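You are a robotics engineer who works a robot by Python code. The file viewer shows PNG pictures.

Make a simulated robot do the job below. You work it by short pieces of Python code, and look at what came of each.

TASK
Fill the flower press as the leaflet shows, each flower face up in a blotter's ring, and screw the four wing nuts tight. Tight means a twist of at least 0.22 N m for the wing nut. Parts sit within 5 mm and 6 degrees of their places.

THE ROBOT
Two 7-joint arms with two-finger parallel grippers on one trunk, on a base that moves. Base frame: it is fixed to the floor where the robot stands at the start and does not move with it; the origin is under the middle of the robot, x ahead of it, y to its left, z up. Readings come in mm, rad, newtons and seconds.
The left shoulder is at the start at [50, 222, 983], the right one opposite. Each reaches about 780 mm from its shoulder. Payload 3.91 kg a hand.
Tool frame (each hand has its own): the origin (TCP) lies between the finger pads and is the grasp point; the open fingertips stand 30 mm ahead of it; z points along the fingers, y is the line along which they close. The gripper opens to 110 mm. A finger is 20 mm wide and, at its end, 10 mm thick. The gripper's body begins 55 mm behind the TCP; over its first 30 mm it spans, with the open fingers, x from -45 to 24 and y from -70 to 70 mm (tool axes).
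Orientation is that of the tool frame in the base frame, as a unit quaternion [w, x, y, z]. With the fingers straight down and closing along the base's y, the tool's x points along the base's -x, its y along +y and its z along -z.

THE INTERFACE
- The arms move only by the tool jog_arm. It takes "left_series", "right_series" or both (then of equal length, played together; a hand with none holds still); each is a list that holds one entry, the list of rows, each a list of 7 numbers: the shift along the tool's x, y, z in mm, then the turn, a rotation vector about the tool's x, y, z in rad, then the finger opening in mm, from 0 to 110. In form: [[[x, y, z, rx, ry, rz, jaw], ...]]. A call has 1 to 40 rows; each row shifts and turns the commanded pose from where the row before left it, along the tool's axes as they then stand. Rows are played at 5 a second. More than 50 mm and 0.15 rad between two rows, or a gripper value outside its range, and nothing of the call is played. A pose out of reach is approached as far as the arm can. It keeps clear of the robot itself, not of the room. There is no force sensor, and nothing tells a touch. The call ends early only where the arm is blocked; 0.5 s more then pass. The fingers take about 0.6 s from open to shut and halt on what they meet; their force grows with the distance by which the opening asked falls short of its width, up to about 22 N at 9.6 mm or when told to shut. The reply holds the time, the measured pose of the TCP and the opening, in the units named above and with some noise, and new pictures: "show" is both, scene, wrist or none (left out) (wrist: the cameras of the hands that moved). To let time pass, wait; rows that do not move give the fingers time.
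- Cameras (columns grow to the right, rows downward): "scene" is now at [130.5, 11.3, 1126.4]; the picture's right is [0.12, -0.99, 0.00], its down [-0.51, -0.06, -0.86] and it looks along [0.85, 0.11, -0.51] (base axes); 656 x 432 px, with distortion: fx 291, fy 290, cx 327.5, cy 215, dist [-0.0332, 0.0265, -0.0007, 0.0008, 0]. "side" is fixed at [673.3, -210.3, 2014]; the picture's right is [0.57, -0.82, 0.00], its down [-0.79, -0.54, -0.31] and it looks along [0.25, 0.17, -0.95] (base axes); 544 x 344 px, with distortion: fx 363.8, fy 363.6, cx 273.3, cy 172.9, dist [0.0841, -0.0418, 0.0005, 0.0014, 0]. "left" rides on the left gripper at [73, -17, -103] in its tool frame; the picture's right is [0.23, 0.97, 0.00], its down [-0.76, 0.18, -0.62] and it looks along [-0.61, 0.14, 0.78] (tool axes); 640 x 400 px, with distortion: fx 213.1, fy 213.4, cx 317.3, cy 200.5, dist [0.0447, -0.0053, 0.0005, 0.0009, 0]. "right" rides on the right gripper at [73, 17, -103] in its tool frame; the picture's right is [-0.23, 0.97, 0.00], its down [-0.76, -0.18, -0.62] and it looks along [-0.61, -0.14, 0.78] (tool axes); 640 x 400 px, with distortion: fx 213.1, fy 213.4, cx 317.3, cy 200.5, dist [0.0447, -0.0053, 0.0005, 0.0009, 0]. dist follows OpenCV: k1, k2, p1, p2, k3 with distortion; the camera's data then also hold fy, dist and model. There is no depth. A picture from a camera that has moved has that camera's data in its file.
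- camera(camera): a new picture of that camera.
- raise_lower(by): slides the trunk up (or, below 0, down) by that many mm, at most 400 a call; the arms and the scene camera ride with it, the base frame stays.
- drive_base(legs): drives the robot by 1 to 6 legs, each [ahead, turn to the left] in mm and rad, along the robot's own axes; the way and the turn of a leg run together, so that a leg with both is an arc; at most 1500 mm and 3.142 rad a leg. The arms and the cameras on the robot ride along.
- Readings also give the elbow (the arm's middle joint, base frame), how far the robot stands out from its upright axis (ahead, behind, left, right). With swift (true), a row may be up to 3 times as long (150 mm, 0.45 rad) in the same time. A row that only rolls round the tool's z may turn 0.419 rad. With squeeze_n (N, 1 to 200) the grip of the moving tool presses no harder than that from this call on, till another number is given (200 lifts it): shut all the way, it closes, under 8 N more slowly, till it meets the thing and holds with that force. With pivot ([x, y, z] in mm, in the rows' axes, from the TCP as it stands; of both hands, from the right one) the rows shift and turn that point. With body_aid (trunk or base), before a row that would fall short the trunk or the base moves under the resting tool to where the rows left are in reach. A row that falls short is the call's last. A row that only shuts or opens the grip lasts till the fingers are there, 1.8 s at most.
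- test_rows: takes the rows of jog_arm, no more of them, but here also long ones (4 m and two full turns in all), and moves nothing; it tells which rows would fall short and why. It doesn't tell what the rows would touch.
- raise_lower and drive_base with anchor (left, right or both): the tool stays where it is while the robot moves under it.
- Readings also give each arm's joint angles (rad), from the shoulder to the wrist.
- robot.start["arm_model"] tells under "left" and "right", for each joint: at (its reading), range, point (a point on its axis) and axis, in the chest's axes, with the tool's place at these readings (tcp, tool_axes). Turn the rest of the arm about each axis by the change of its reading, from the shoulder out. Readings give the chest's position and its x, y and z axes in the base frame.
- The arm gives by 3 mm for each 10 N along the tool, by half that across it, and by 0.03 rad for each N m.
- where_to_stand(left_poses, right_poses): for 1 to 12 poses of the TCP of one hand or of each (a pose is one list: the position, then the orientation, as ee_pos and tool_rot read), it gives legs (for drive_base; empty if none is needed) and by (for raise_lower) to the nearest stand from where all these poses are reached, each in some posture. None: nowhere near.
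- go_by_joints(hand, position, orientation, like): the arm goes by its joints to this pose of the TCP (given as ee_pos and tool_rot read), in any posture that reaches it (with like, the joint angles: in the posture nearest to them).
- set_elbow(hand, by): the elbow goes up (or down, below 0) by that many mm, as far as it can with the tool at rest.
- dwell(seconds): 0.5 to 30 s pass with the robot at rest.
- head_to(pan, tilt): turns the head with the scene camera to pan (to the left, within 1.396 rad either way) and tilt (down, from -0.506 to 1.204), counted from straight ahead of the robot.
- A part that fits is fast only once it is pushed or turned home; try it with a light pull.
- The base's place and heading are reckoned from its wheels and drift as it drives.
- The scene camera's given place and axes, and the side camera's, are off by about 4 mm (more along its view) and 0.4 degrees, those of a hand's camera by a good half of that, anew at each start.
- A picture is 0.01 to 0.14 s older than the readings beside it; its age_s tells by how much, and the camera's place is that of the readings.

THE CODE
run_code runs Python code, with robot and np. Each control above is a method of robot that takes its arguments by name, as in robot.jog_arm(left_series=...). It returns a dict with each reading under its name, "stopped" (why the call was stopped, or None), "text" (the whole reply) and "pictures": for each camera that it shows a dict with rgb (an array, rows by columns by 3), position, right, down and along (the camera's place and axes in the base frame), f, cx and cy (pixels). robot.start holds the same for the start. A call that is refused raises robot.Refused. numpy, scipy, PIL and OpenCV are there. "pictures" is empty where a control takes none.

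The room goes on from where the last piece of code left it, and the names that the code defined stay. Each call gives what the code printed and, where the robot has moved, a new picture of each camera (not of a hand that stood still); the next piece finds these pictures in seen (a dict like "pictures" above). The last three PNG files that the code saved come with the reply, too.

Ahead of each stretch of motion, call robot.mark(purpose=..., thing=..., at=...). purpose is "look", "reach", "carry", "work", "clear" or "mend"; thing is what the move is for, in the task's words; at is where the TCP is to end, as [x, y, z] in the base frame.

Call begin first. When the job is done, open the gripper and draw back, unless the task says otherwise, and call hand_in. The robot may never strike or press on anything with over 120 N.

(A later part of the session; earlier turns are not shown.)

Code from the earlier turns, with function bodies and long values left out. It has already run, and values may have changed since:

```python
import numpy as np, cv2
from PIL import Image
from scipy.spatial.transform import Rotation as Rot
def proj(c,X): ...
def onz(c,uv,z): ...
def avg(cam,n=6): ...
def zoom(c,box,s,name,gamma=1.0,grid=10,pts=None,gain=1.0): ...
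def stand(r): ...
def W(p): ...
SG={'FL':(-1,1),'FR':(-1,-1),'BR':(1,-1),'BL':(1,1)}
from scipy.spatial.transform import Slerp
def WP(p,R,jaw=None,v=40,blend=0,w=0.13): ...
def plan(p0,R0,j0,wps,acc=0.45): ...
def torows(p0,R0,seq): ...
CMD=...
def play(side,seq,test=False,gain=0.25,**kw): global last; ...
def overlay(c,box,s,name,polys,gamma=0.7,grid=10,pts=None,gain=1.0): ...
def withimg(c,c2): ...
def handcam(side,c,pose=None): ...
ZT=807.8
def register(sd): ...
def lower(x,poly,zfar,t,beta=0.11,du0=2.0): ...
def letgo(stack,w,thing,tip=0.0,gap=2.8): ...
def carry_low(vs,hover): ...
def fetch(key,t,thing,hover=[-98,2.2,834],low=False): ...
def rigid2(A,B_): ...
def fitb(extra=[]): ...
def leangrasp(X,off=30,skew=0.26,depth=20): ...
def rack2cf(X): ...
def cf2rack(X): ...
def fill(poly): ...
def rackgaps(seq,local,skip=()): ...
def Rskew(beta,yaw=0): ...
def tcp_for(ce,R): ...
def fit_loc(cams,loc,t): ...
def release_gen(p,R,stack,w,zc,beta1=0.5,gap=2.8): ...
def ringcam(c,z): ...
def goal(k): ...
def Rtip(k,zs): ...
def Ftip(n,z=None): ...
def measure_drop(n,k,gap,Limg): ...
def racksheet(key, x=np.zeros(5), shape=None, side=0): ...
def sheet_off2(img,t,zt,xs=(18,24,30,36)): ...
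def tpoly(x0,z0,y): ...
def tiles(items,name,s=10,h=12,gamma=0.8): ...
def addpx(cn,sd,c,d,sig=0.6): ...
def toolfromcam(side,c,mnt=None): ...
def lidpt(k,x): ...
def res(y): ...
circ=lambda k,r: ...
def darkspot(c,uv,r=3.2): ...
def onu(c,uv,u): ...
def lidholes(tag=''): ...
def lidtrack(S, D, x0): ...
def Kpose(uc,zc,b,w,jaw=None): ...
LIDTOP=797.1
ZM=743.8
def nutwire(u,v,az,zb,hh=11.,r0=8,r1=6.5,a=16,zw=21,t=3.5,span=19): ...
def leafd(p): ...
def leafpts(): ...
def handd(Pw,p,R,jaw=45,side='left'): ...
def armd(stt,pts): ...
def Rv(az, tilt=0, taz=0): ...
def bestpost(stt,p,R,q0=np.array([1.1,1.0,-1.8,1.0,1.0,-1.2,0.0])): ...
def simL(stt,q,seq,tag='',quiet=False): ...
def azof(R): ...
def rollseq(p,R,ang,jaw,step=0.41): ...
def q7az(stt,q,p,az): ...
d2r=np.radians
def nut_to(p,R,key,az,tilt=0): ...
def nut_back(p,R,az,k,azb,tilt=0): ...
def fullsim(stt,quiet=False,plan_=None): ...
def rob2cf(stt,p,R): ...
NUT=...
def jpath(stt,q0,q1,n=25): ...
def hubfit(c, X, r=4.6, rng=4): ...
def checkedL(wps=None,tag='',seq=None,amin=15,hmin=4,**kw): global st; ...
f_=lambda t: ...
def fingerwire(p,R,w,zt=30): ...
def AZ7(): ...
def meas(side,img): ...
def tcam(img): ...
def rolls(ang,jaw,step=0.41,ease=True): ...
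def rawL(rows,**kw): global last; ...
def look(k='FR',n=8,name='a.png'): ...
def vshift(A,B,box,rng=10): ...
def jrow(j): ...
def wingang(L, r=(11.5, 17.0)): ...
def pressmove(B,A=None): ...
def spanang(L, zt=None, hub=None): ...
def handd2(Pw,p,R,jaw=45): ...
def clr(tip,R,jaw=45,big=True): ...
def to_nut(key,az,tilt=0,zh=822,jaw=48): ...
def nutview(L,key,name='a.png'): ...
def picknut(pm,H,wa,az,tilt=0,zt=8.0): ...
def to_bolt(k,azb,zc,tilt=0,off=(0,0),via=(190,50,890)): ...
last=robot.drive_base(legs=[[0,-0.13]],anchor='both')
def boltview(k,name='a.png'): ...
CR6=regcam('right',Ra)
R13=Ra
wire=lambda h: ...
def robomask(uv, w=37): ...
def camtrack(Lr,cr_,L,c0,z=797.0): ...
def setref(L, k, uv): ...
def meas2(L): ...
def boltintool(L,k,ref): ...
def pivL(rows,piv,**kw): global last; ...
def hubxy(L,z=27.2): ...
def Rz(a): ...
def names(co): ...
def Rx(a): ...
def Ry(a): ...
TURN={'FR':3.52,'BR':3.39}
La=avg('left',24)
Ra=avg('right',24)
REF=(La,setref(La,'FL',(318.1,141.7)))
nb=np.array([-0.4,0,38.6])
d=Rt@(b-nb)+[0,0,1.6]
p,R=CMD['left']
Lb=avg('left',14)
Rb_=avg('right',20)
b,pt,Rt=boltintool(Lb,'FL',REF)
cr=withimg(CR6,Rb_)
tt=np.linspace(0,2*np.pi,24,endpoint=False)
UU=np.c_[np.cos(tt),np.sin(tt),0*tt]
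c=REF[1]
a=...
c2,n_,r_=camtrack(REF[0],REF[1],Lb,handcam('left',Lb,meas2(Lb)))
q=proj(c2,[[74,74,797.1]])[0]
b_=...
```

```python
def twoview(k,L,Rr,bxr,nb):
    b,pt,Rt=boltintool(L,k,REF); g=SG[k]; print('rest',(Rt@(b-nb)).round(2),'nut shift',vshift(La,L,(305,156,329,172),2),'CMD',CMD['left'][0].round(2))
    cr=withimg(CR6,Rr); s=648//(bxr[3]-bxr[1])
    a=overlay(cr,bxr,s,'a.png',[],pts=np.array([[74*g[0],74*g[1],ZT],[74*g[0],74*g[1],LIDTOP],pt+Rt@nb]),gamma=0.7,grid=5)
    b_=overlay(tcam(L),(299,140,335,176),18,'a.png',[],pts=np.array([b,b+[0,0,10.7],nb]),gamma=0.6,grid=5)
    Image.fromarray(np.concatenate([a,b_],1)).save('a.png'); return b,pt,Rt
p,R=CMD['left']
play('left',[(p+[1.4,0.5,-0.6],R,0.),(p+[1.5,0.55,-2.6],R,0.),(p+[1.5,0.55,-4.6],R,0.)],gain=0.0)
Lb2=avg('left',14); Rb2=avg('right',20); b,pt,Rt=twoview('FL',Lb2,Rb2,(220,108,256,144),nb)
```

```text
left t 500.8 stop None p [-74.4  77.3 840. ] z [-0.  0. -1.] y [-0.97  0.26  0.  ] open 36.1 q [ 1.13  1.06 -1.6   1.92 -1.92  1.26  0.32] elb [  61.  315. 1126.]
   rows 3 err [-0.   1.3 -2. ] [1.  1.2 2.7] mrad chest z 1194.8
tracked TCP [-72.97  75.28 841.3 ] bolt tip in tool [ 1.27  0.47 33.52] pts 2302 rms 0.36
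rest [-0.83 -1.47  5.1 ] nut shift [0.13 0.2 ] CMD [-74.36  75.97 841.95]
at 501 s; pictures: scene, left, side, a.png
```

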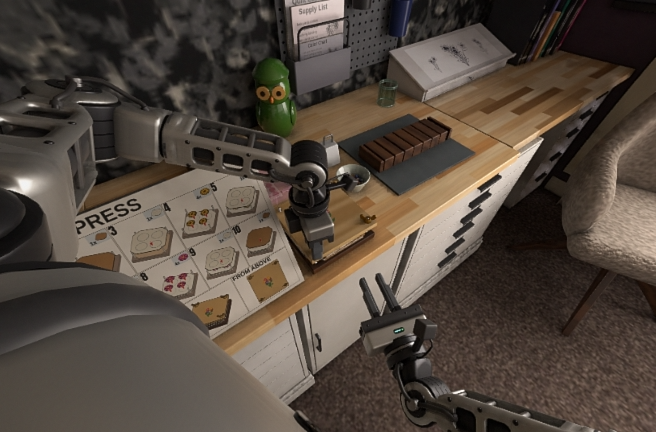

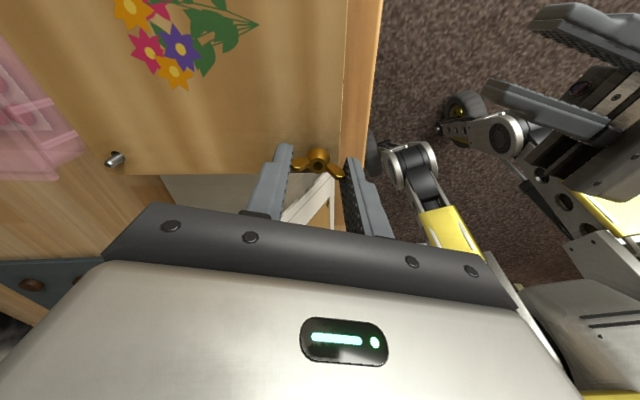

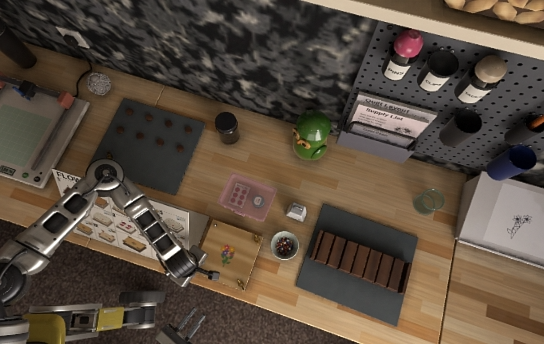

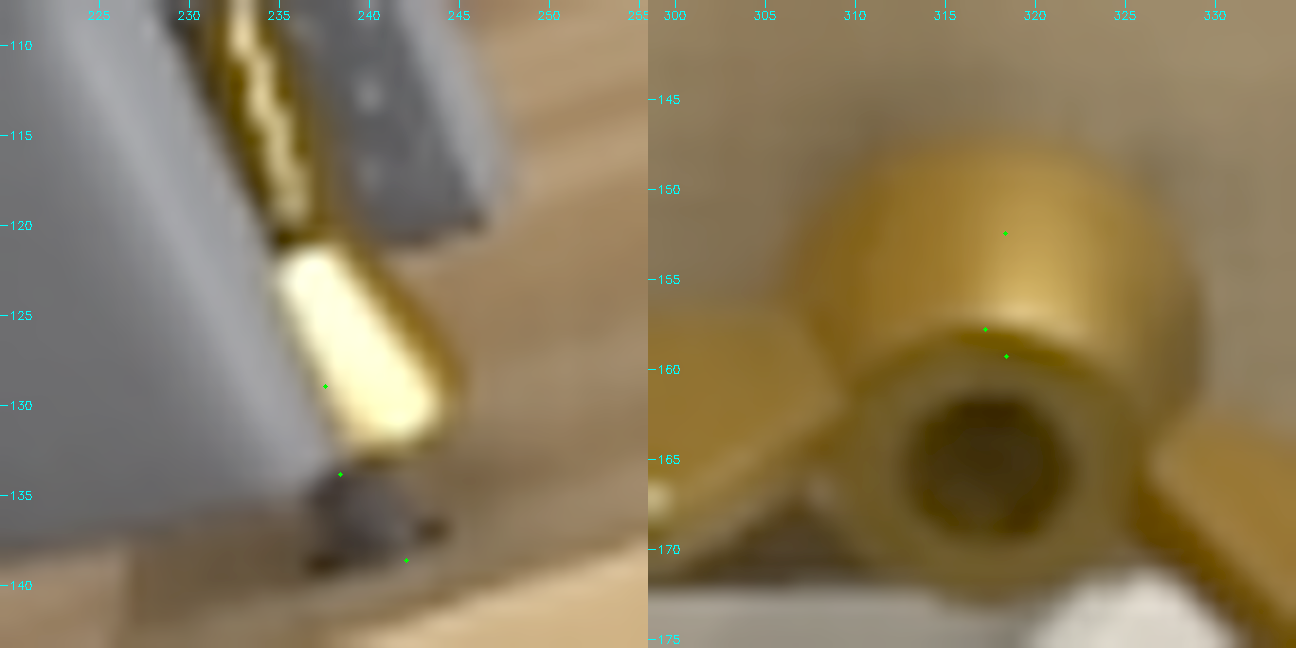

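```python
p,R=CMD['left']
play('left',[(p+[-0.2,-0.1,-2.2],R,0.),(p+[-0.3,-0.2,-4.6],R,0.),(p+[-0.3,-0.2,-6.5],R,0.)],gain=0.0)
Lb3=avg('left',14); Rb3=avg('right',20); b,pt,Rt=twoview('FL',Lb3,Rb3,(220,108,256,144),nb); pressmove(Rb3,R13)
```

```text
left t 501.7 stop None p [-73.8  78.1 837.6] z [-0.  0. -1.] y [-0.97  0.26  0.  ] open 36.1 q [ 1.13  1.06 -1.61  1.92 -1.93  1.25  0.32] elb [  58.  313. 1123.]
   rows 3 err [0.9 2.3 2.1] [1.  1.2 2.7] mrad chest z 1194.9
tracked TCP [-73.52  75.3  837.99] bolt tip in tool [ 1.2  -0.19 30.2 ] pts 2220 rms 0.4
rest [-0.12 -1.57  8.41] nut shift [0.13 0.03] CMD [-74.66  75.77 835.45]
{'lidFL': [-0.55, 0.33], 'motif': [-0.1, 0.32], 'baseFL': [-0.74, 0.41], 'baseFR': [-0.29, 0.7], 'BRbolt': [1.42, -7.94], 'leaflet': [0.38, -0.0]}
at 502 s; pictures: scene, left, side, a.png
```

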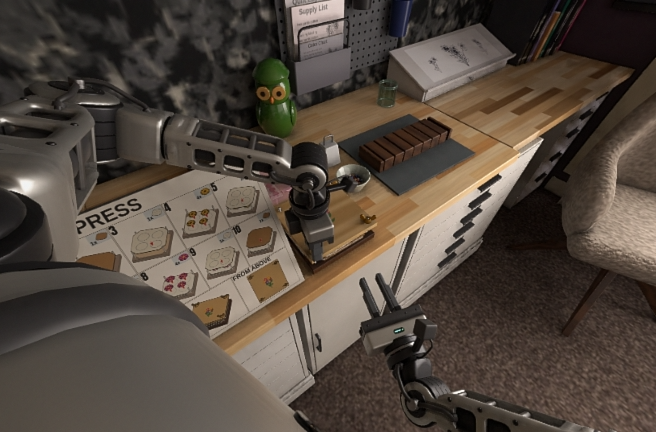

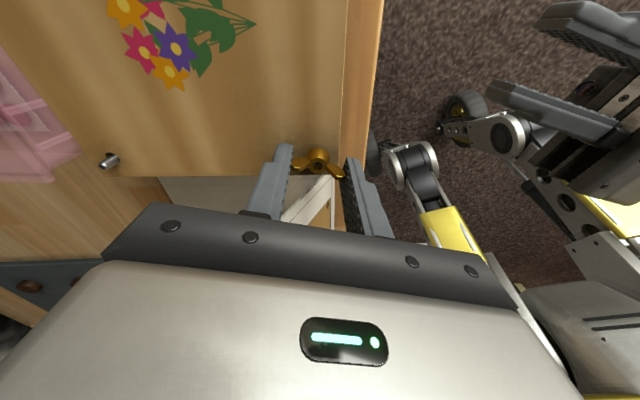

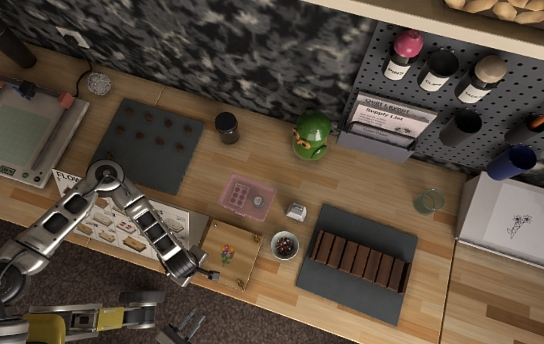

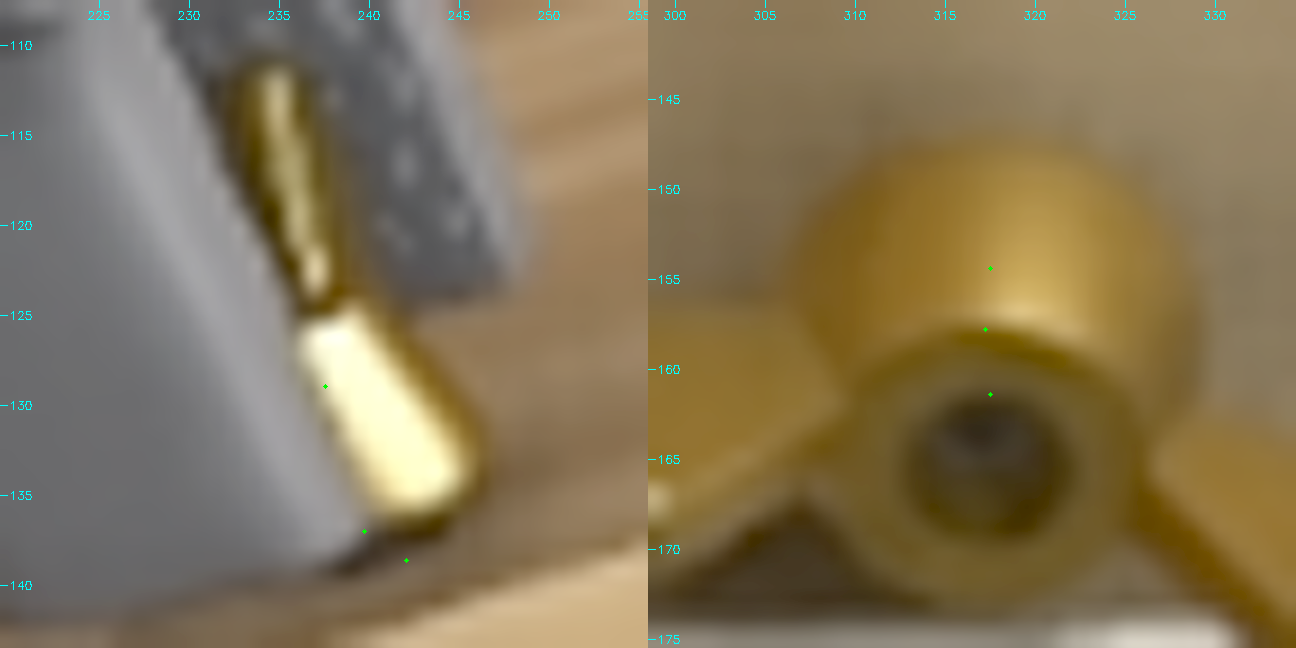

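```python
robot.mark(purpose='work',thing='wing nut',at=W(np.array([-74,74,838.])))
rawL(rolls(d2r(86),0)); Lw=avg('left',8); Rw=avg('right',12); Sw=avg('scene',4); pressmove(Rw,R13)
rawL([[0,0,-2.2,0,0,0,0.],[0,0,-2.0,0,0,0,0.]])
Lp=avg('left',8); Rp=avg('right',12); pressmove(Rp,R13)
print('nut in hand',vshift(Lw,Lp,(305,156,329,172),2),'nut in right cam',vshift(Rw,Rp,(226,112,250,138),4))
Image.fromarray(np.concatenate([np.concatenate([zoom(x,(212,104,262,150),11,'a.png',0.7) for x in (Rw,Rp)],1),np.concatenate([zoom(x,(292,140,342,186),11,'a.png',0.6) for x in (Lw,Lp)],1)],0)).save('a.png')
for tl,taz in ((7,-150),(7,-130),(9,-140),(9,-120)):
    print(tl,taz,[int(clr(np.array([-74,74,816.])+8*Rv(d2r(a),d2r(tl),d2r(taz))[:,2],Rv(d2r(a),d2r(tl),d2r(taz)),45)) for a in range(30,-300,-15)])
```

```text
t 503.2 p [-72.9  76.3 836.6] err [1.8 0.5 1.1] rot err mrad [ 1. -2.  3.] az 169 open 36.1 q [ 1.22  1.05 -1.73  1.91 -1.91  1.2  -1.17]
{'lidFL': [-1.07, 0.44], 'motif': [-0.32, 0.28], 'baseFL': [0.03, 0.21], 'baseFR': [-0.46, 0.64], 'BRbolt': [1.33, -8.47], 'leaflet': [0.05, 0.12]}
t 503.8 p [-72.1  77.3 838.1] err [ 2.5  1.5 -1.6] rot err mrad [-1. -4.  3.] az 169 open 36.1 q [ 1.22  1.05 -1.73  1.92 -1.91  1.21 -1.17]
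{'lidFL': [-2.34, 0.15], 'motif': [-0.95, 0.02], 'baseFL': [-2.1, 0.3], 'baseFR': [-0.89, 0.72], 'BRbolt': [0.2, -2.84], 'leaflet': [-0.28, 0.06]}
nut in hand [ 0.02 -0.01] nut in right cam [-1.11 -0.3 ]
7 -150 [26, 19, 12, 6, 7, 6, 9, 17, 14, 19, 33, 31, 26, 19, 12, 6, 7, 6, 9, 17, 23, 33]
7 -130 [26, 19, 12, 6, 7, 6, 8, 17, 12, 21, 33, 31, 26, 20, 12, 6, 7, 6, 8, 17, 23, 33]
9 -140 [26, 20, 12, 6, 7, 6, 8, 17, 17, 23, 36, 31, 26, 20, 12, 6, 7, 6, 8, 17, 26, 33]
9 -120 [27, 21, 13, 6, 7, 6, 8, 17, 14, 24, 36, 32, 27, 21, 13, 6, 7, 6, 8, 17, 26, 32]
at 504 s; pictures: scene, left, side, a.png
```

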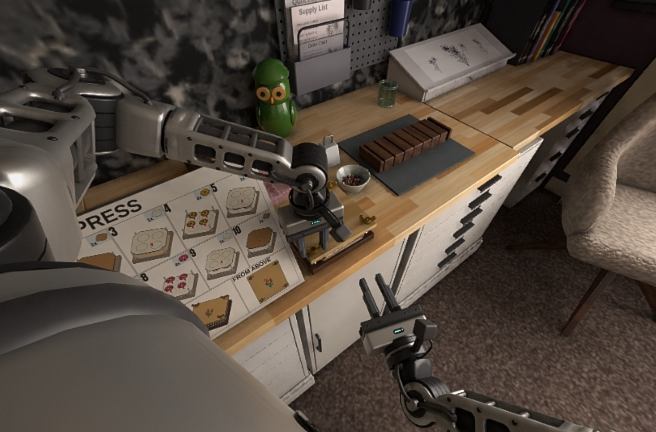

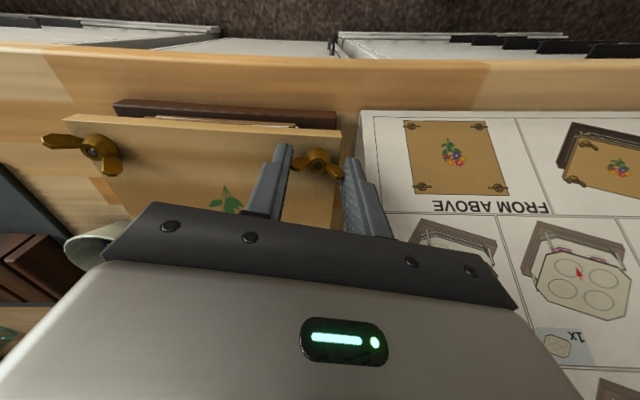

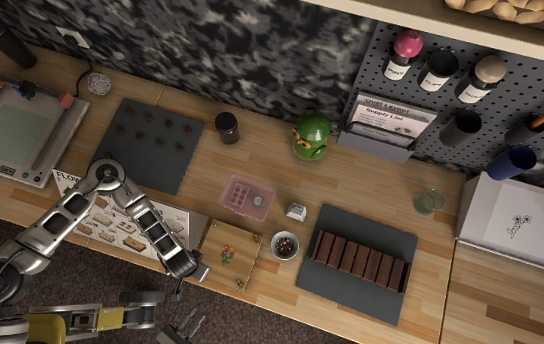

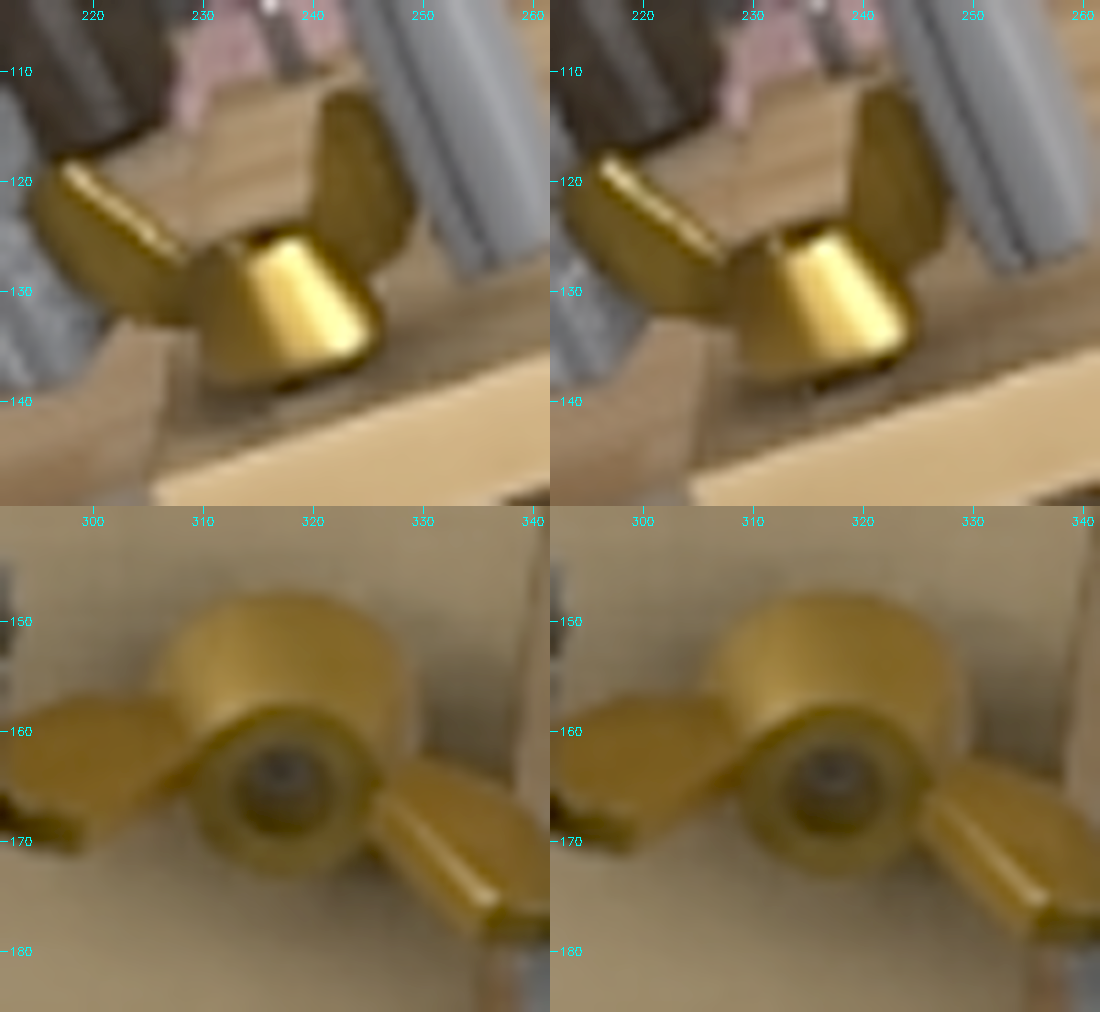

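```python
TURN['FL']=86/360
p,R=CMD['left']
play('left',[(p+[-0.6,-1.5,0],R,0.),(p+[-0.8,-2.4,-0.6],R,0.),(p+[-0.8,-2.4,-2.2],R,0.)],gain=0.0)
rawL(jrow(44))
Lq=avg('left',8); Rq=avg('right',12); pressmove(Rq,R13); print(spanang(Lq,hub=(317,165)))
Image.fromarray(np.concatenate([zoom(Rq,(180,100,270,160),8,'a.png',0.7),zoom(Lq,(275,135,375,195),8,'a.png',0.6)],1)).save('a.png')
```

```text
left t 504.6 stop None p [-74.4  76.5 836.4] z [ 0. -0. -1.] y [ 0.19  0.98 -0.  ] open 36.1 q [ 1.22  1.04 -1.72  1.91 -1.91  1.21 -1.16] elb [  60.  307. 1135.]
   rows 3 err [ 1.1  3.2 -1.1] [-1.5 -3.7 -0.9] mrad chest z 1194.9
t 505.2 p [-72.8  73.6 838.5] err [2.7 0.2 1. ] rot err mrad [ 1. -4.  1.] az 169 open 44.2 q [ 1.22  1.04 -1.72  1.9  -1.91  1.21 -1.17]
{'lidFL': [-0.25, 0.41], 'motif': [-0.07, 0.13], 'baseFL': [-0.27, 0.46], 'baseFR': [0.33, 0.28], 'BRbolt': [1.15, -8.33], 'leaflet': [-0.06, 0.0]}
-0.04
at 505 s; pictures: scene, left, side, a.png
```

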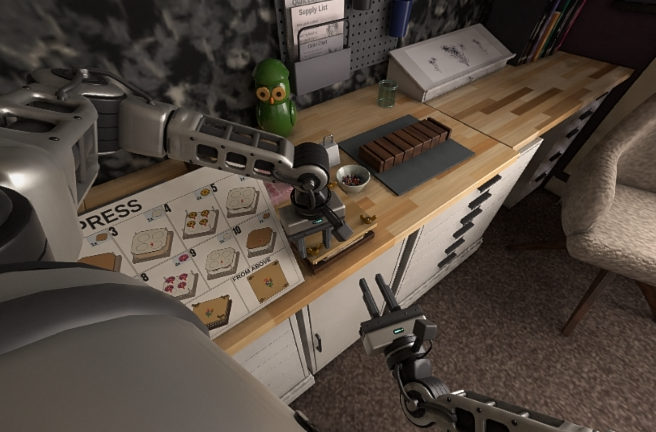

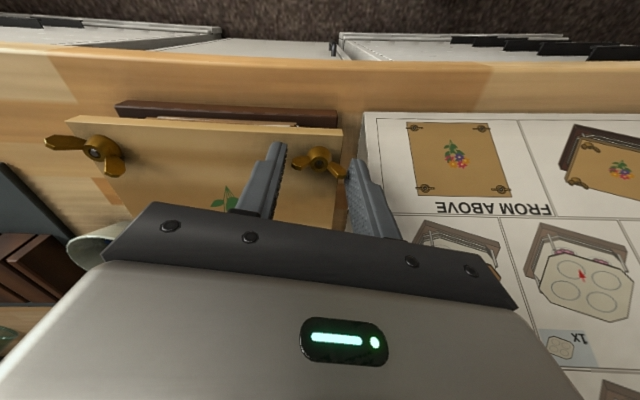

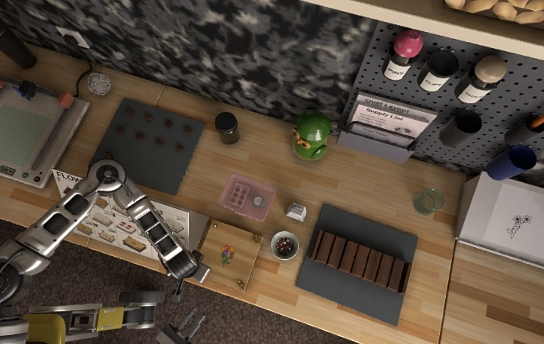

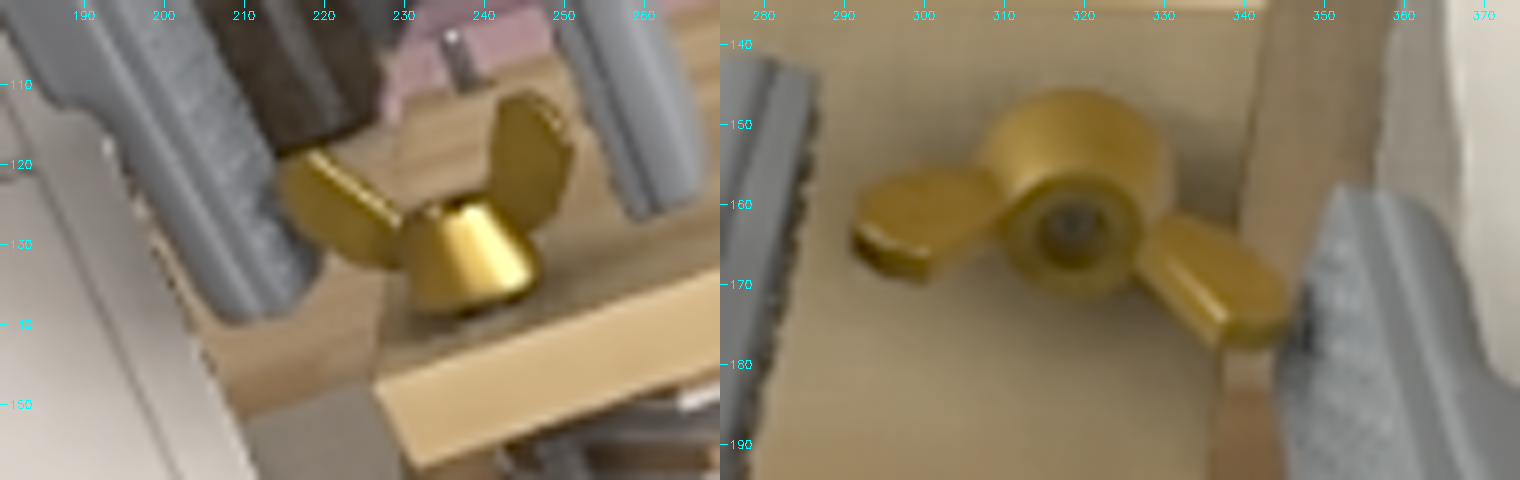

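```python
p,R=CMD['left']; cFL=p+R@np.array([0.4,0.7,22.]); az0=d2r(-191); TL,TA=d2r(7),d2r(-140)
def pose_at(c,az,tl,ta,zt=22.): 
    R=Rv(az,tl,ta); return c-zt*R[:,2],R
print('az check',np.degrees(azof(R)))
az0=azof(R)-2*np.pi
seq=[(*pose_at(cFL,az0,TL*t,TA),43.) for t in (0.5,1.0)]
st=stand(last); simL(st,last['left_joint angles'],seq+[(*pose_at(cFL,az0+a,TL,TA),43.) for a in np.linspace(0,np.pi,12)],'FL')
rows=torows(p,R,seq); rawL(rows+rolls(-np.pi,43))
Lq=avg('left',8); Rq=avg('right',12); pressmove(Rq,R13); print(spanang(Lq,hub=(317,165)))
Image.fromarray(np.concatenate([zoom(Rq,(180,100,270,160),8,'a.png',0.7),zoom(Lq,(275,135,375,195),8,'a.png',0.6)],1)).save('a.png')
```

```text
az check 169.05082658247508
FL      rows 14 err 0.0 arm 33/33 hand 8/9 margin 0.54(j6) dq 0.07 q7 -1.1..2.0 [ 1.01  0.97 -1.45  1.88 -2.01  1.46  1.99] [  47.  298. 1098.]
t 507.9 p [-76.2  73.8 837.3] err [1.5 1.4 0. ] rot err mrad [-2.  3. -3.] az -11 open 43.5 q [ 1.01  0.97 -1.46  1.88 -2.01  1.46  1.99]
{'lidFL': [-0.19, 0.56], 'motif': [-0.02, 0.28], 'baseFL': [-0.3, 0.71], 'baseFR': [0.33, 0.48], 'BRbolt': [1.21, -8.35], 'leaflet': [-0.05, 0.09]}
0.09
at 508 s; pictures: scene, left, side, a.png
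```

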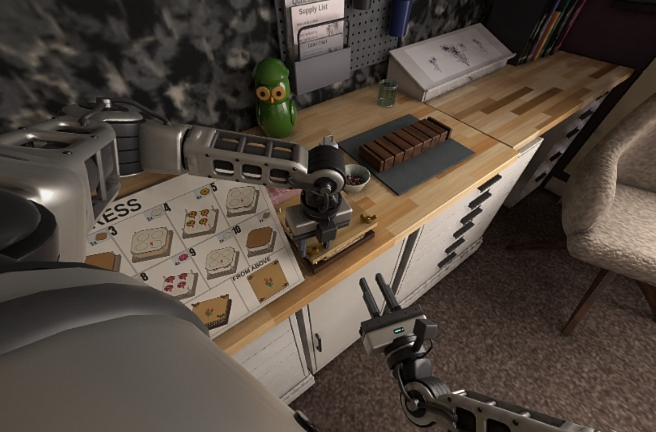

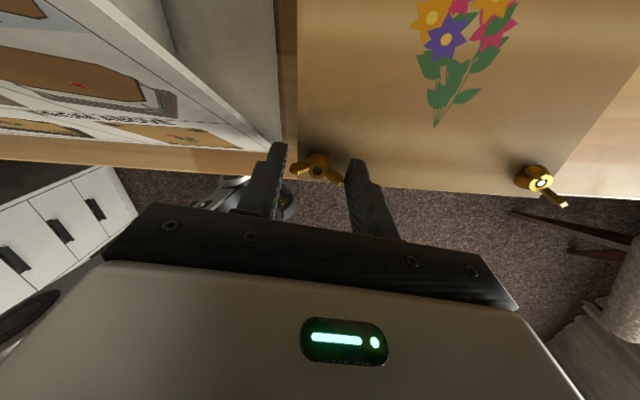

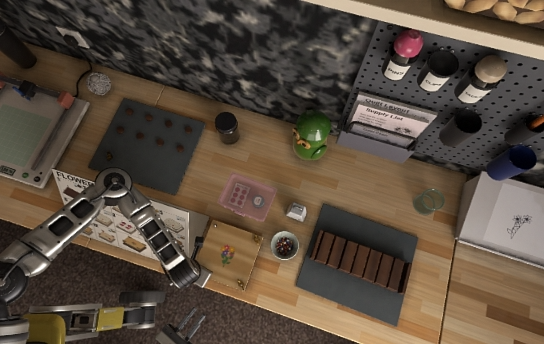

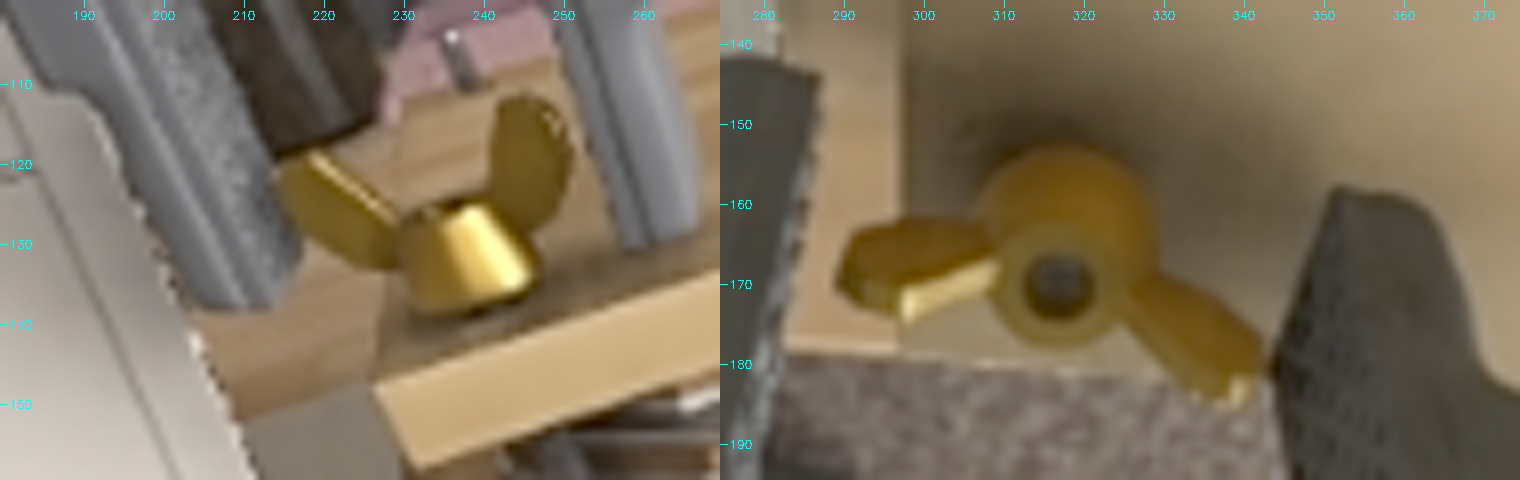

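```python
Lq=avg('left',20)
b,pt,Rt=boltintool(Lq,'FL',REF); print('campose',meas2(Lq)[0].round(2),'axis at z 816',(pt+Rt[:,2]*(816-pt[2])/Rt[2,2]).round(2))
pc_,Rc_=meas2(Lq); print('by readings: axis at z 816',(pc_+Rc_[:,2]*(816-pc_[2])/Rc_[2,2]).round(2),'cFL',cFL.round(2))
for L_ in (Lb3,Lw,Lp): print(meas2(L_)[0].round(2))
cl=handcam('left',Lq,(pc_,Rc_)); print('hub top by readings',onz(cl,np.array([[316.7,170.2]]),811.9).round(2))
cl=handcam('left',Lw,meas2(Lw)); print('hub top by readings (Lw)',onz(cl,np.array([[317.2,165.2]]),811.9).round(2))
```

```text
tracked TCP [-71.64  73.36 837.23] bolt tip in tool [-4.38  2.24 29.12] pts 1197 rms 0.54
campose [-75.69  72.28 835.89] axis at z 816 [-69.92  74.81 816.  ]
by readings: axis at z 816 [-73.75  73.83 816.  ] cFL [-75.72  74.15 815.45]
[-73.78  78.56 836.46]
[-72.68  76.73 837.68]
[-72.35  76.46 835.62]
hub top by readings [-75.57  74.53 811.9 ]
hub top by readings (Lw) [-73.33  76.51 811.9 ]
at 508 s; pictures: none, as the robot has not moved
```

```python
rawL([[-2.8,-0.2,0,0,0,0,43.]]+jrow(34)+rolls(np.pi,34)+jrow(43)); TURN['FL']+=0.5
Lq=avg('left',8); Rq=avg('right',12); pressmove(Rq,R13); print(spanang(Lq,hub=(317,165)))
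Image.fromarray(np.concatenate([zoom(Rq,(180,100,270,160),8,'a.png',0.7),zoom(Lq,(275,135,375,195),8,'a.png',0.6)],1)).save('a.png')
```

```text
t 510.7 p [-79.6  74.3 836.8] err [ 0.9  1.1 -0.3] rot err mrad [-2.  1.  5.] az 169 open 43.0 q [ 1.25  0.96 -1.76  1.89 -1.92  1.34 -1.1 ]
{'lidFL': [-0.41, 0.56], 'motif': [-0.18, 0.25], 'baseFL': [-0.54, 0.69], 'baseFR': [0.19, 0.45], 'BRbolt': [1.16, -7.83], 'leaflet': [-0.18, 0.06]}
-0.22
at 511 s; pictures: scene, left, side, a.png
```

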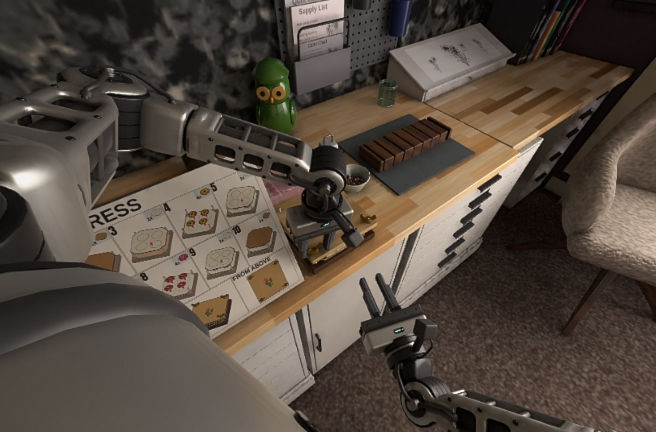

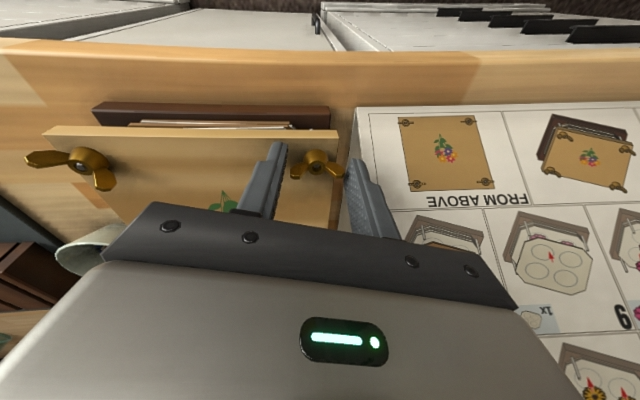

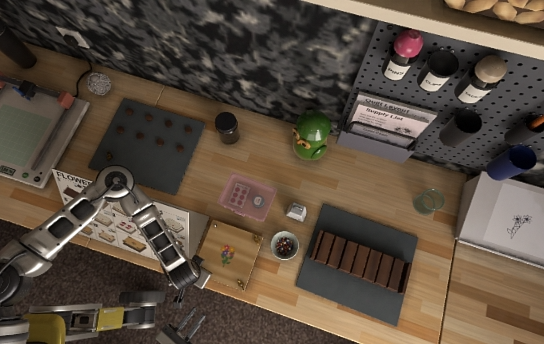

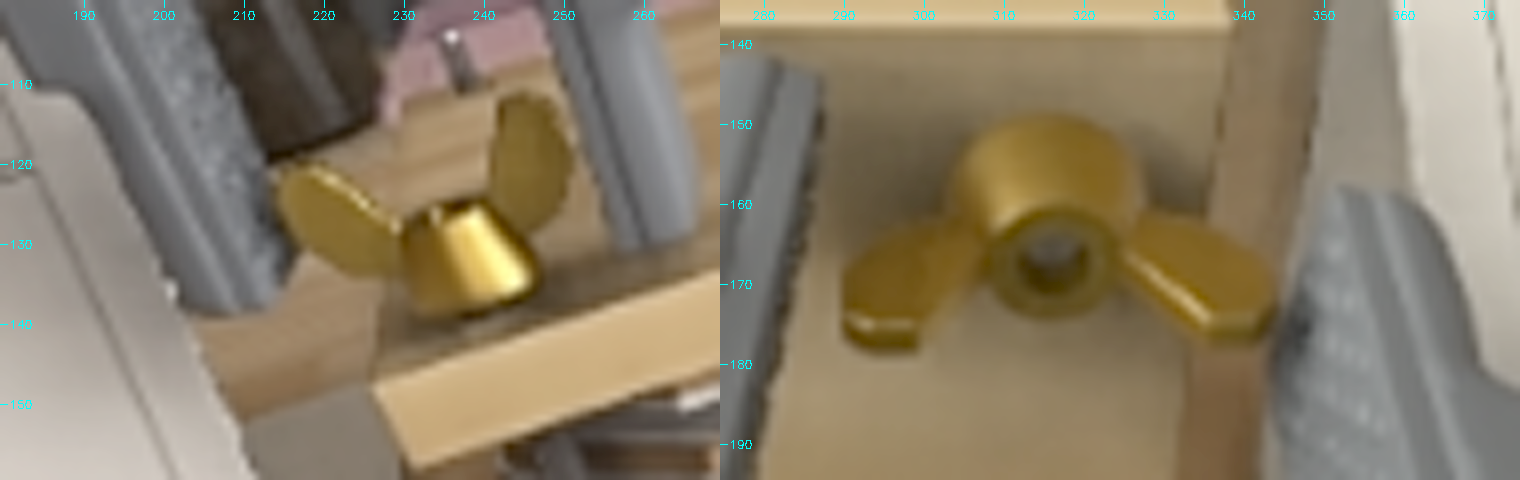

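```python
def strip(Ls,Rs=None,bxr=None,name='a.png'):
    top=np.concatenate([zoom(x,(280,138,356,190),5,name,0.6) for x in Ls],1)
    if Rs: 
        s=380//(bxr[2]-bxr[0]); bot=np.concatenate([cv2.resize(zoom(x,bxr,s+1,name,0.7),(380,int(380*(bxr[3]-bxr[1])/(bxr[2]-bxr[0])))) for x in Rs],1); top=np.concatenate([top,bot],0)
    Image.fromarray(top).save(name)
Ls=[];Rs=[]
for i in range(3):
    rawL(rolls(-np.pi-0.17,43)+jrow(34)+rolls(np.pi+0.17,34)+jrow(43)); TURN['FL']+=0.5
    Lq=avg('left',3); Rq=avg('right',4); Ls.append(Lq); Rs.append(Rq); sa=spanang(Lq,hub=(316,166.5)); print(sa); pressmove(Rq,R13)
    if abs(sa+0.22)>0.17: break
strip(Ls,Rs,(200,105,270,150))
```

```text
t 516.0 p [-79.8  74.4 836.5] err [ 0.7  1.3 -0.6] rot err mrad [ 1. -5.  7.] az 168 open 42.6 q [ 1.26  0.96 -1.76  1.89 -1.93  1.33 -1.09]
-0.43
{'lidFL': [-1.14, 0.76], 'motif': [-0.54, 0.44], 'baseFL': [-1.1, 0.93], 'baseFR': [-0.11, 0.75], 'BRbolt': [0.43, -2.92], 'leaflet': [-0.13, 0.07]}
at 516 s; pictures: scene, side, a.png
```

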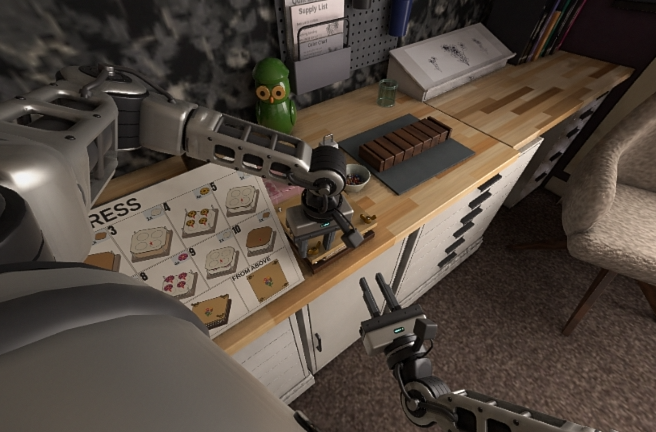

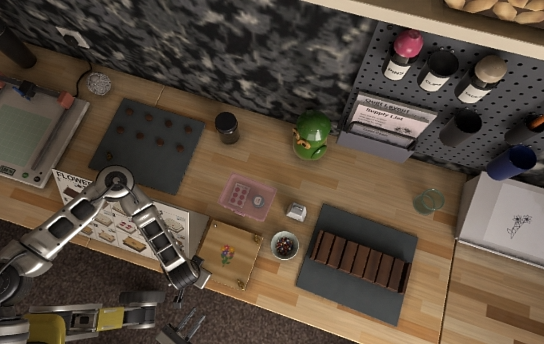

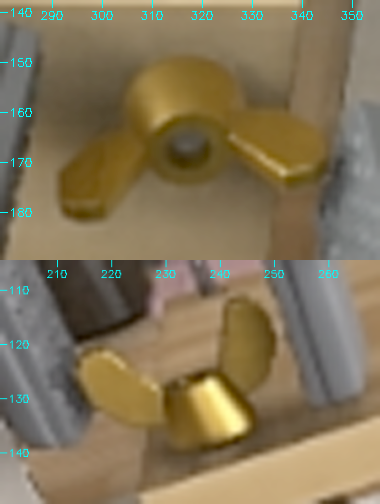

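```python
TURN['FL']=1.18
rawL(rolls(-1.5,43)+jrow(20)+rolls(1.5,20)); TURN['FL']+=0.205
Lq=avg('left',4); Rq=avg('right',6); print(spanang(Lq,hub=(316,166.5))); pressmove(Rq,R13); Ls=[Lq]; Rs=[Rq]
strip(Ls,Rs,(200,105,270,150))
```

```text
t 519.2 p [-79.1  74.2 835.9] err [ 1.3  1.  -1.2] rot err mrad [4. 3. 5.] az 169 open 20.1 q [ 1.26  0.96 -1.76  1.89 -1.92  1.32 -1.1 ]
0.95
{'lidFL': [-1.01, 0.81], 'motif': [-0.37, 0.48], 'baseFL': [-0.79, 0.83], 'baseFR': [0.1, 0.82], 'BRbolt': [1.39, -9.9], 'leaflet': [0.04, 0.11]}
at 519 s; pictures: scene, left, side, a.png
```

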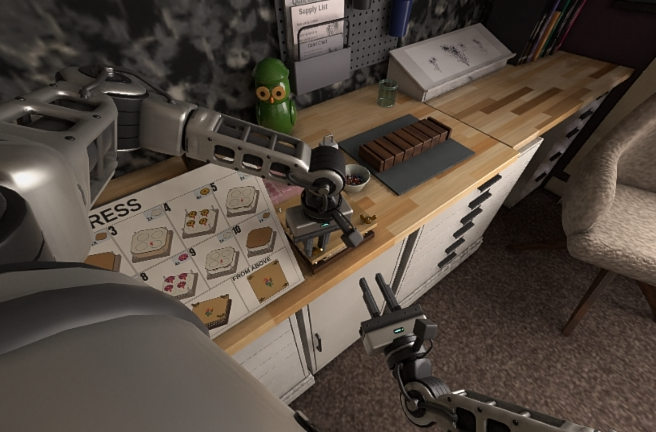

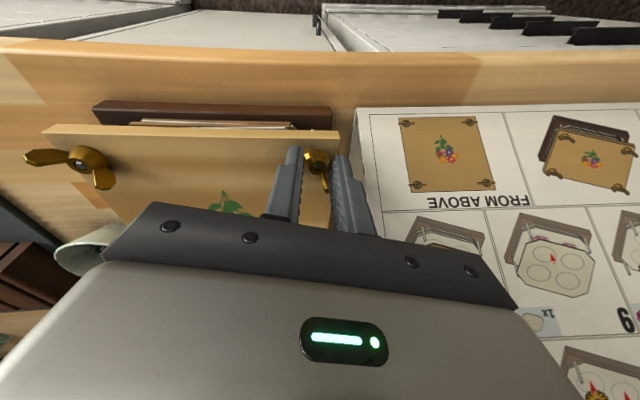

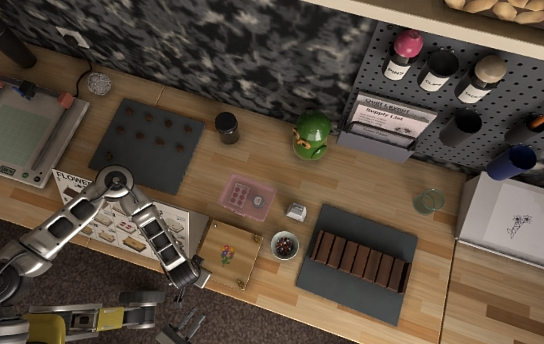

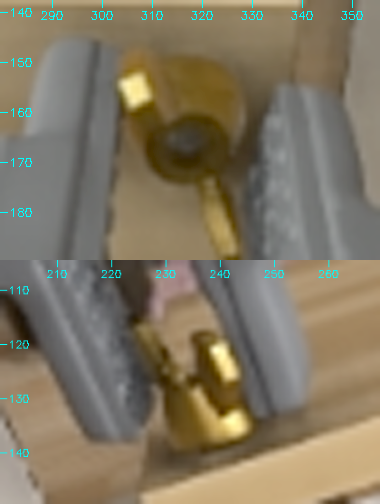

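```python
fork=jrow(43)+rolls(-np.pi-0.2,43)+jrow(20)+rolls(np.pi+0.2,20)
Ls=[];Rs=[]
for i in range(4):
    rawL(fork); TURN['FL']+=0.5
    Lq=avg('left',2); Rq=avg('right',4); Ls.append(Lq); Rs.append(Rq); sa=spanang(Lq,hub=(316,166)); print(sa); pressmove(Rq,R13)
    if abs(sa-0.95)>0.25 or last['left_opening']>21: break
strip(Ls,Rs,(200,105,270,150)); print(TURN)
```

```text
t 524.8 p [-79.   74.3 836.3] err [ 1.5  1.2 -0.8] rot err mrad [2. 1. 5.] az 169 open 20.2 q [ 1.24  0.97 -1.74  1.89 -1.93  1.33 -1.1 ]
0.95
{'lidFL': [-1.15, 0.75], 'motif': [-0.37, 0.34], 'baseFL': [-0.83, 0.75], 'baseFR': [0.06, 0.75], 'BRbolt': [1.23, -8.29], 'leaflet': [-0.08, 0.06]}
t 530.4 p [-79.   73.3 837.5] err [1.5 0.2 0.4] rot err mrad [ 0. -3.  3.] az 169 open 20.3 q [ 1.25  0.96 -1.76  1.89 -1.93  1.33 -1.09]
0.94
{'lidFL': [-1.31, 0.86], 'motif': [-0.59, 0.54], 'baseFL': [0.01, 0.67], 'baseFR': [-0.15, 0.84], 'BRbolt': [1.15, -8.17], 'leaflet': [-0.14, 0.22]}
t 536.1 p [-78.9  74.  838.3] err [1.6 0.8 1.2] rot err mrad [ 3. -5.  6.] az 168 open 20.8 q [ 1.24  0.96 -1.75  1.89 -1.94  1.34 -1.09]
0.97
{'lidFL': [-1.3, 0.7], 'motif': [-0.4, 0.29], 'baseFL': [0.0, 0.61], 'baseFR': [-0.14, 0.68], 'BRbolt': [1.22, -8.31], 'leaflet': [-0.05, 0.05]}
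t 541.8 p [-78.8  73.9 838.1] err [1.7 0.7 1. ] rot err mrad [ 0. -1.  1.] az 169 open 20.1 q [ 1.26  0.96 -1.76  1.89 -1.93  1.33 -1.09]
0.94
{'lidFL': [-1.46, 0.77], 'motif': [-0.53, 0.35], 'baseFL': [0.01, 0.53], 'baseFR': [-0.22, 0.77], 'BRbolt': [1.15, -8.35], 'leaflet': [-0.18, 0.1]}
{'FR': 3.52, 'BR': 3.39, 'FL': 3.385}
at 542 s; pictures: scene, side, a.png
```

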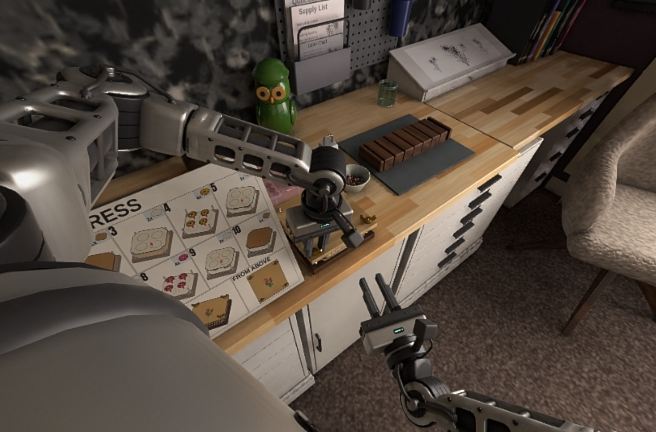

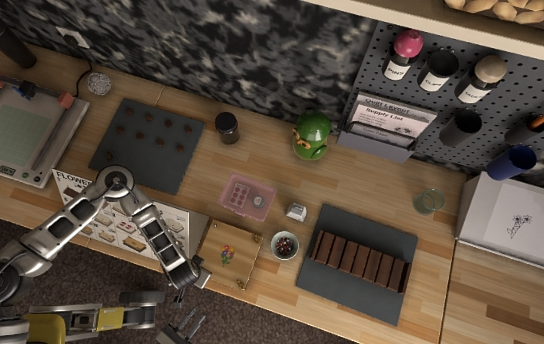

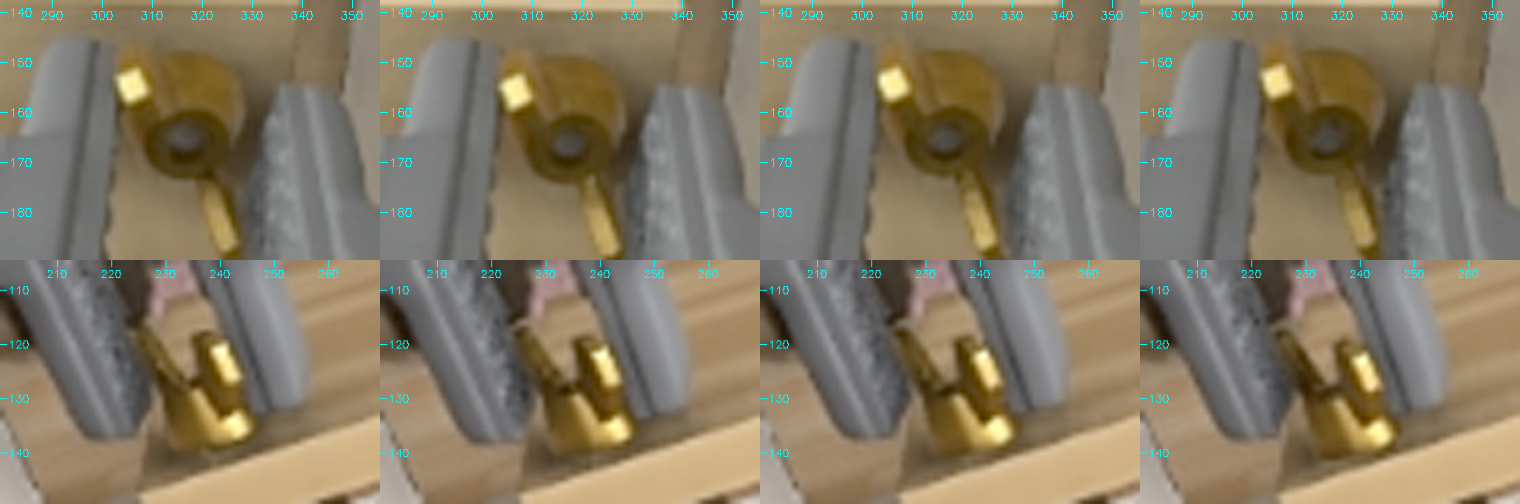

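```python
p,R=CMD['left']; st=stand(last); a0=d2r(-191); az=d2r(-65); tl=d2r(20)
Rn=Rv(az,tl,az); u,v=NUT['n2'][:2]; pg=np.array([u,v,ZM+16])-Rn[:,2]*(21.5+42)
sl=Slerp([0,1],Rot.from_matrix([R,Rn])); f=lambda t:sl(t).as_matrix()
w=[WP(p+[-2,-2,28],R,26,v=20,blend=12),WP([-60,-10,892],f(0.15),30,blend=50),WP([185,0,890],f(0.5),40,blend=70),WP([232,330,875],f(0.85),48,blend=70),WP(pg-22*Rn[:,2],Rn,48,blend=12),WP(pg,Rn,48,v=15)]
seq=plan(p,R,20,w); r=simL(st,last['left_joint angles'],seq,'n2'); w_n2=w
# later: pick, carry to BL, cone stroke
pk=np.array([u,v,ZM+16])-Rn[:,2]*21.5; r2=simL(st,r['q'],plan(pg,Rn,48,[WP(pk,Rn,48,v=14),WP(pk+[0,0,20],Rn,36)]),'pick')
for azb in (15,5,-5):
    ab=d2r(azb); Rb=Rv(ab,tl,ab); g=lambda t:Rv(az+(ab-az)*t,tl,az+(ab-az)*t); pb=np.array([74,74,ZT+16+20])-21.5*Rb[:,2]
    w=[WP(pk+[0,-5,65],Rn,36,v=25,blend=20),WP([240,310,875],g(0.3),blend=60),WP([190,50,890],g(0.8),blend=60),WP(pb+[8,-12,22],Rb,blend=15),WP(pb,Rb,v=15),WP(pb-[0,0,27],Rb,v=15)]
    r3=simL(st,r2['q'],plan(pk+[0,0,20],Rn,36,w),'BL %d'%azb)
    sq=[(np.array([74,74,816.9])-21.5*Rv(a,tl,a)[:,2],Rv(a,tl,a),36.) for a in np.arange(ab,d2r(-95),-0.12)]
    simL(st,r3['q'],sq,'cone'); print([int(clr(pp+30*RR[:,2],RR,36)) for pp,RR,_ in sq])
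```

```text
n2      rows 26 err 0.0 arm 68/74 hand 23/99 margin 0.46(j3) dq 0.23 q7 -1.1..-0.5 [ 1.06  1.79 -2.11  1.22 -1.21  0.96 -0.62] [  37.  511. 1211.]
pick    rows 6 err 0.0 arm 56/63 hand 104/109 margin 0.23(j3) dq 0.08 q7 -0.7..-0.6 [ 1.07  1.75 -2.23  1.18 -1.12  0.87 -0.67] [  41.  503. 1204.]
BL 15   rows 22 err 0.0 arm 28/28 hand 5/17 margin 0.40(j3) dq 0.34 q7 -0.6..1.5 [ 1.18  1.17 -1.64  1.28 -1.21  1.13  1.44] [  68.  340. 1144.]
cone    rows 16 err 0.0 arm 17/17 hand 17/30 margin 0.52(j6) dq 0.05 q7 0.0..1.4 [ 1.3   0.9  -1.76  1.19 -1.58  1.48  0.  ] [  48.  262. 1138.]
[16, 21, 25, 29, 33, 37, 40, 43, 46, 48, 48, 45, 41, 37, 31, 24]
BL 5    rows 22 err 0.0 arm 30/30 hand 11/23 margin 0.40(j6) dq 0.36 q7 -0.6..1.3 [ 1.18  1.13 -1.62  1.22 -1.22  1.21  1.27] [  66.  328. 1139.]
cone    rows 15 err 0.0 arm 17/17 hand 23/29 margin 0.52(j6) dq 0.05 q7 -0.0..1.3 [ 1.29  0.91 -1.75  1.21 -1.61  1.48 -0.04] [  48.  262. 1138.]
[22, 27, 31, 35, 38, 41, 44, 47, 49, 47, 43, 39, 35, 28, 20]
BL -5   rows 22 err 0.0 arm 30/30 hand 18/29 margin 0.36(j4) dq 0.38 q7 -0.6..1.2 [ 1.18  1.09 -1.61  1.17 -1.25  1.28  1.11] [  63.  317. 1135.]
cone    rows 14 err 0.0 arm 16/17 hand 27/27 margin 0.51(j6) dq 0.04 q7 -0.1..1.1 [ 1.29  0.91 -1.74  1.22 -1.63  1.49 -0.07] [  48.  263. 1137.]
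[29, 32, 36, 40, 43, 46, 48, 48, 46, 41, 37, 32, 25, 17]
at 542 s; pictures: none, as the robot has not moved
```

```python
robot.mark(purpose='reach',thing='wing nut',at=W(pk))
checkedL(w_n2,'n2')
Ln=avg('left',10); pm,H,wa=nutview(Ln,'n2')
```

```text
n2      rows 26 err 0.0 arm 68/74 hand 23/99 margin 0.46(j3) dq 0.23 q7 -1.1..-0.5 [ 1.06  1.79 -2.11  1.22 -1.21  0.96 -0.62] [  37.  511. 1211.]
left t 547.6 stop None p [202.7 528.3 819.2] z [-0.15  0.31 -0.94] y [-0.91 -0.42  0.  ] open 48.1 q [ 1.01  1.78 -2.07  1.2  -1.2   0.96 -0.64] elb [  38.  508. 1208.]
   rows 26 err [ 3.1  0.7 -0.3] [ 2.4  3.  -1.6] mrad chest z 1194.2
hand [201.8 528.2 819.5] hub [189.1 546.1 755. ] wings 25.6
at 548 s; pictures: scene, left, side, a.png
```

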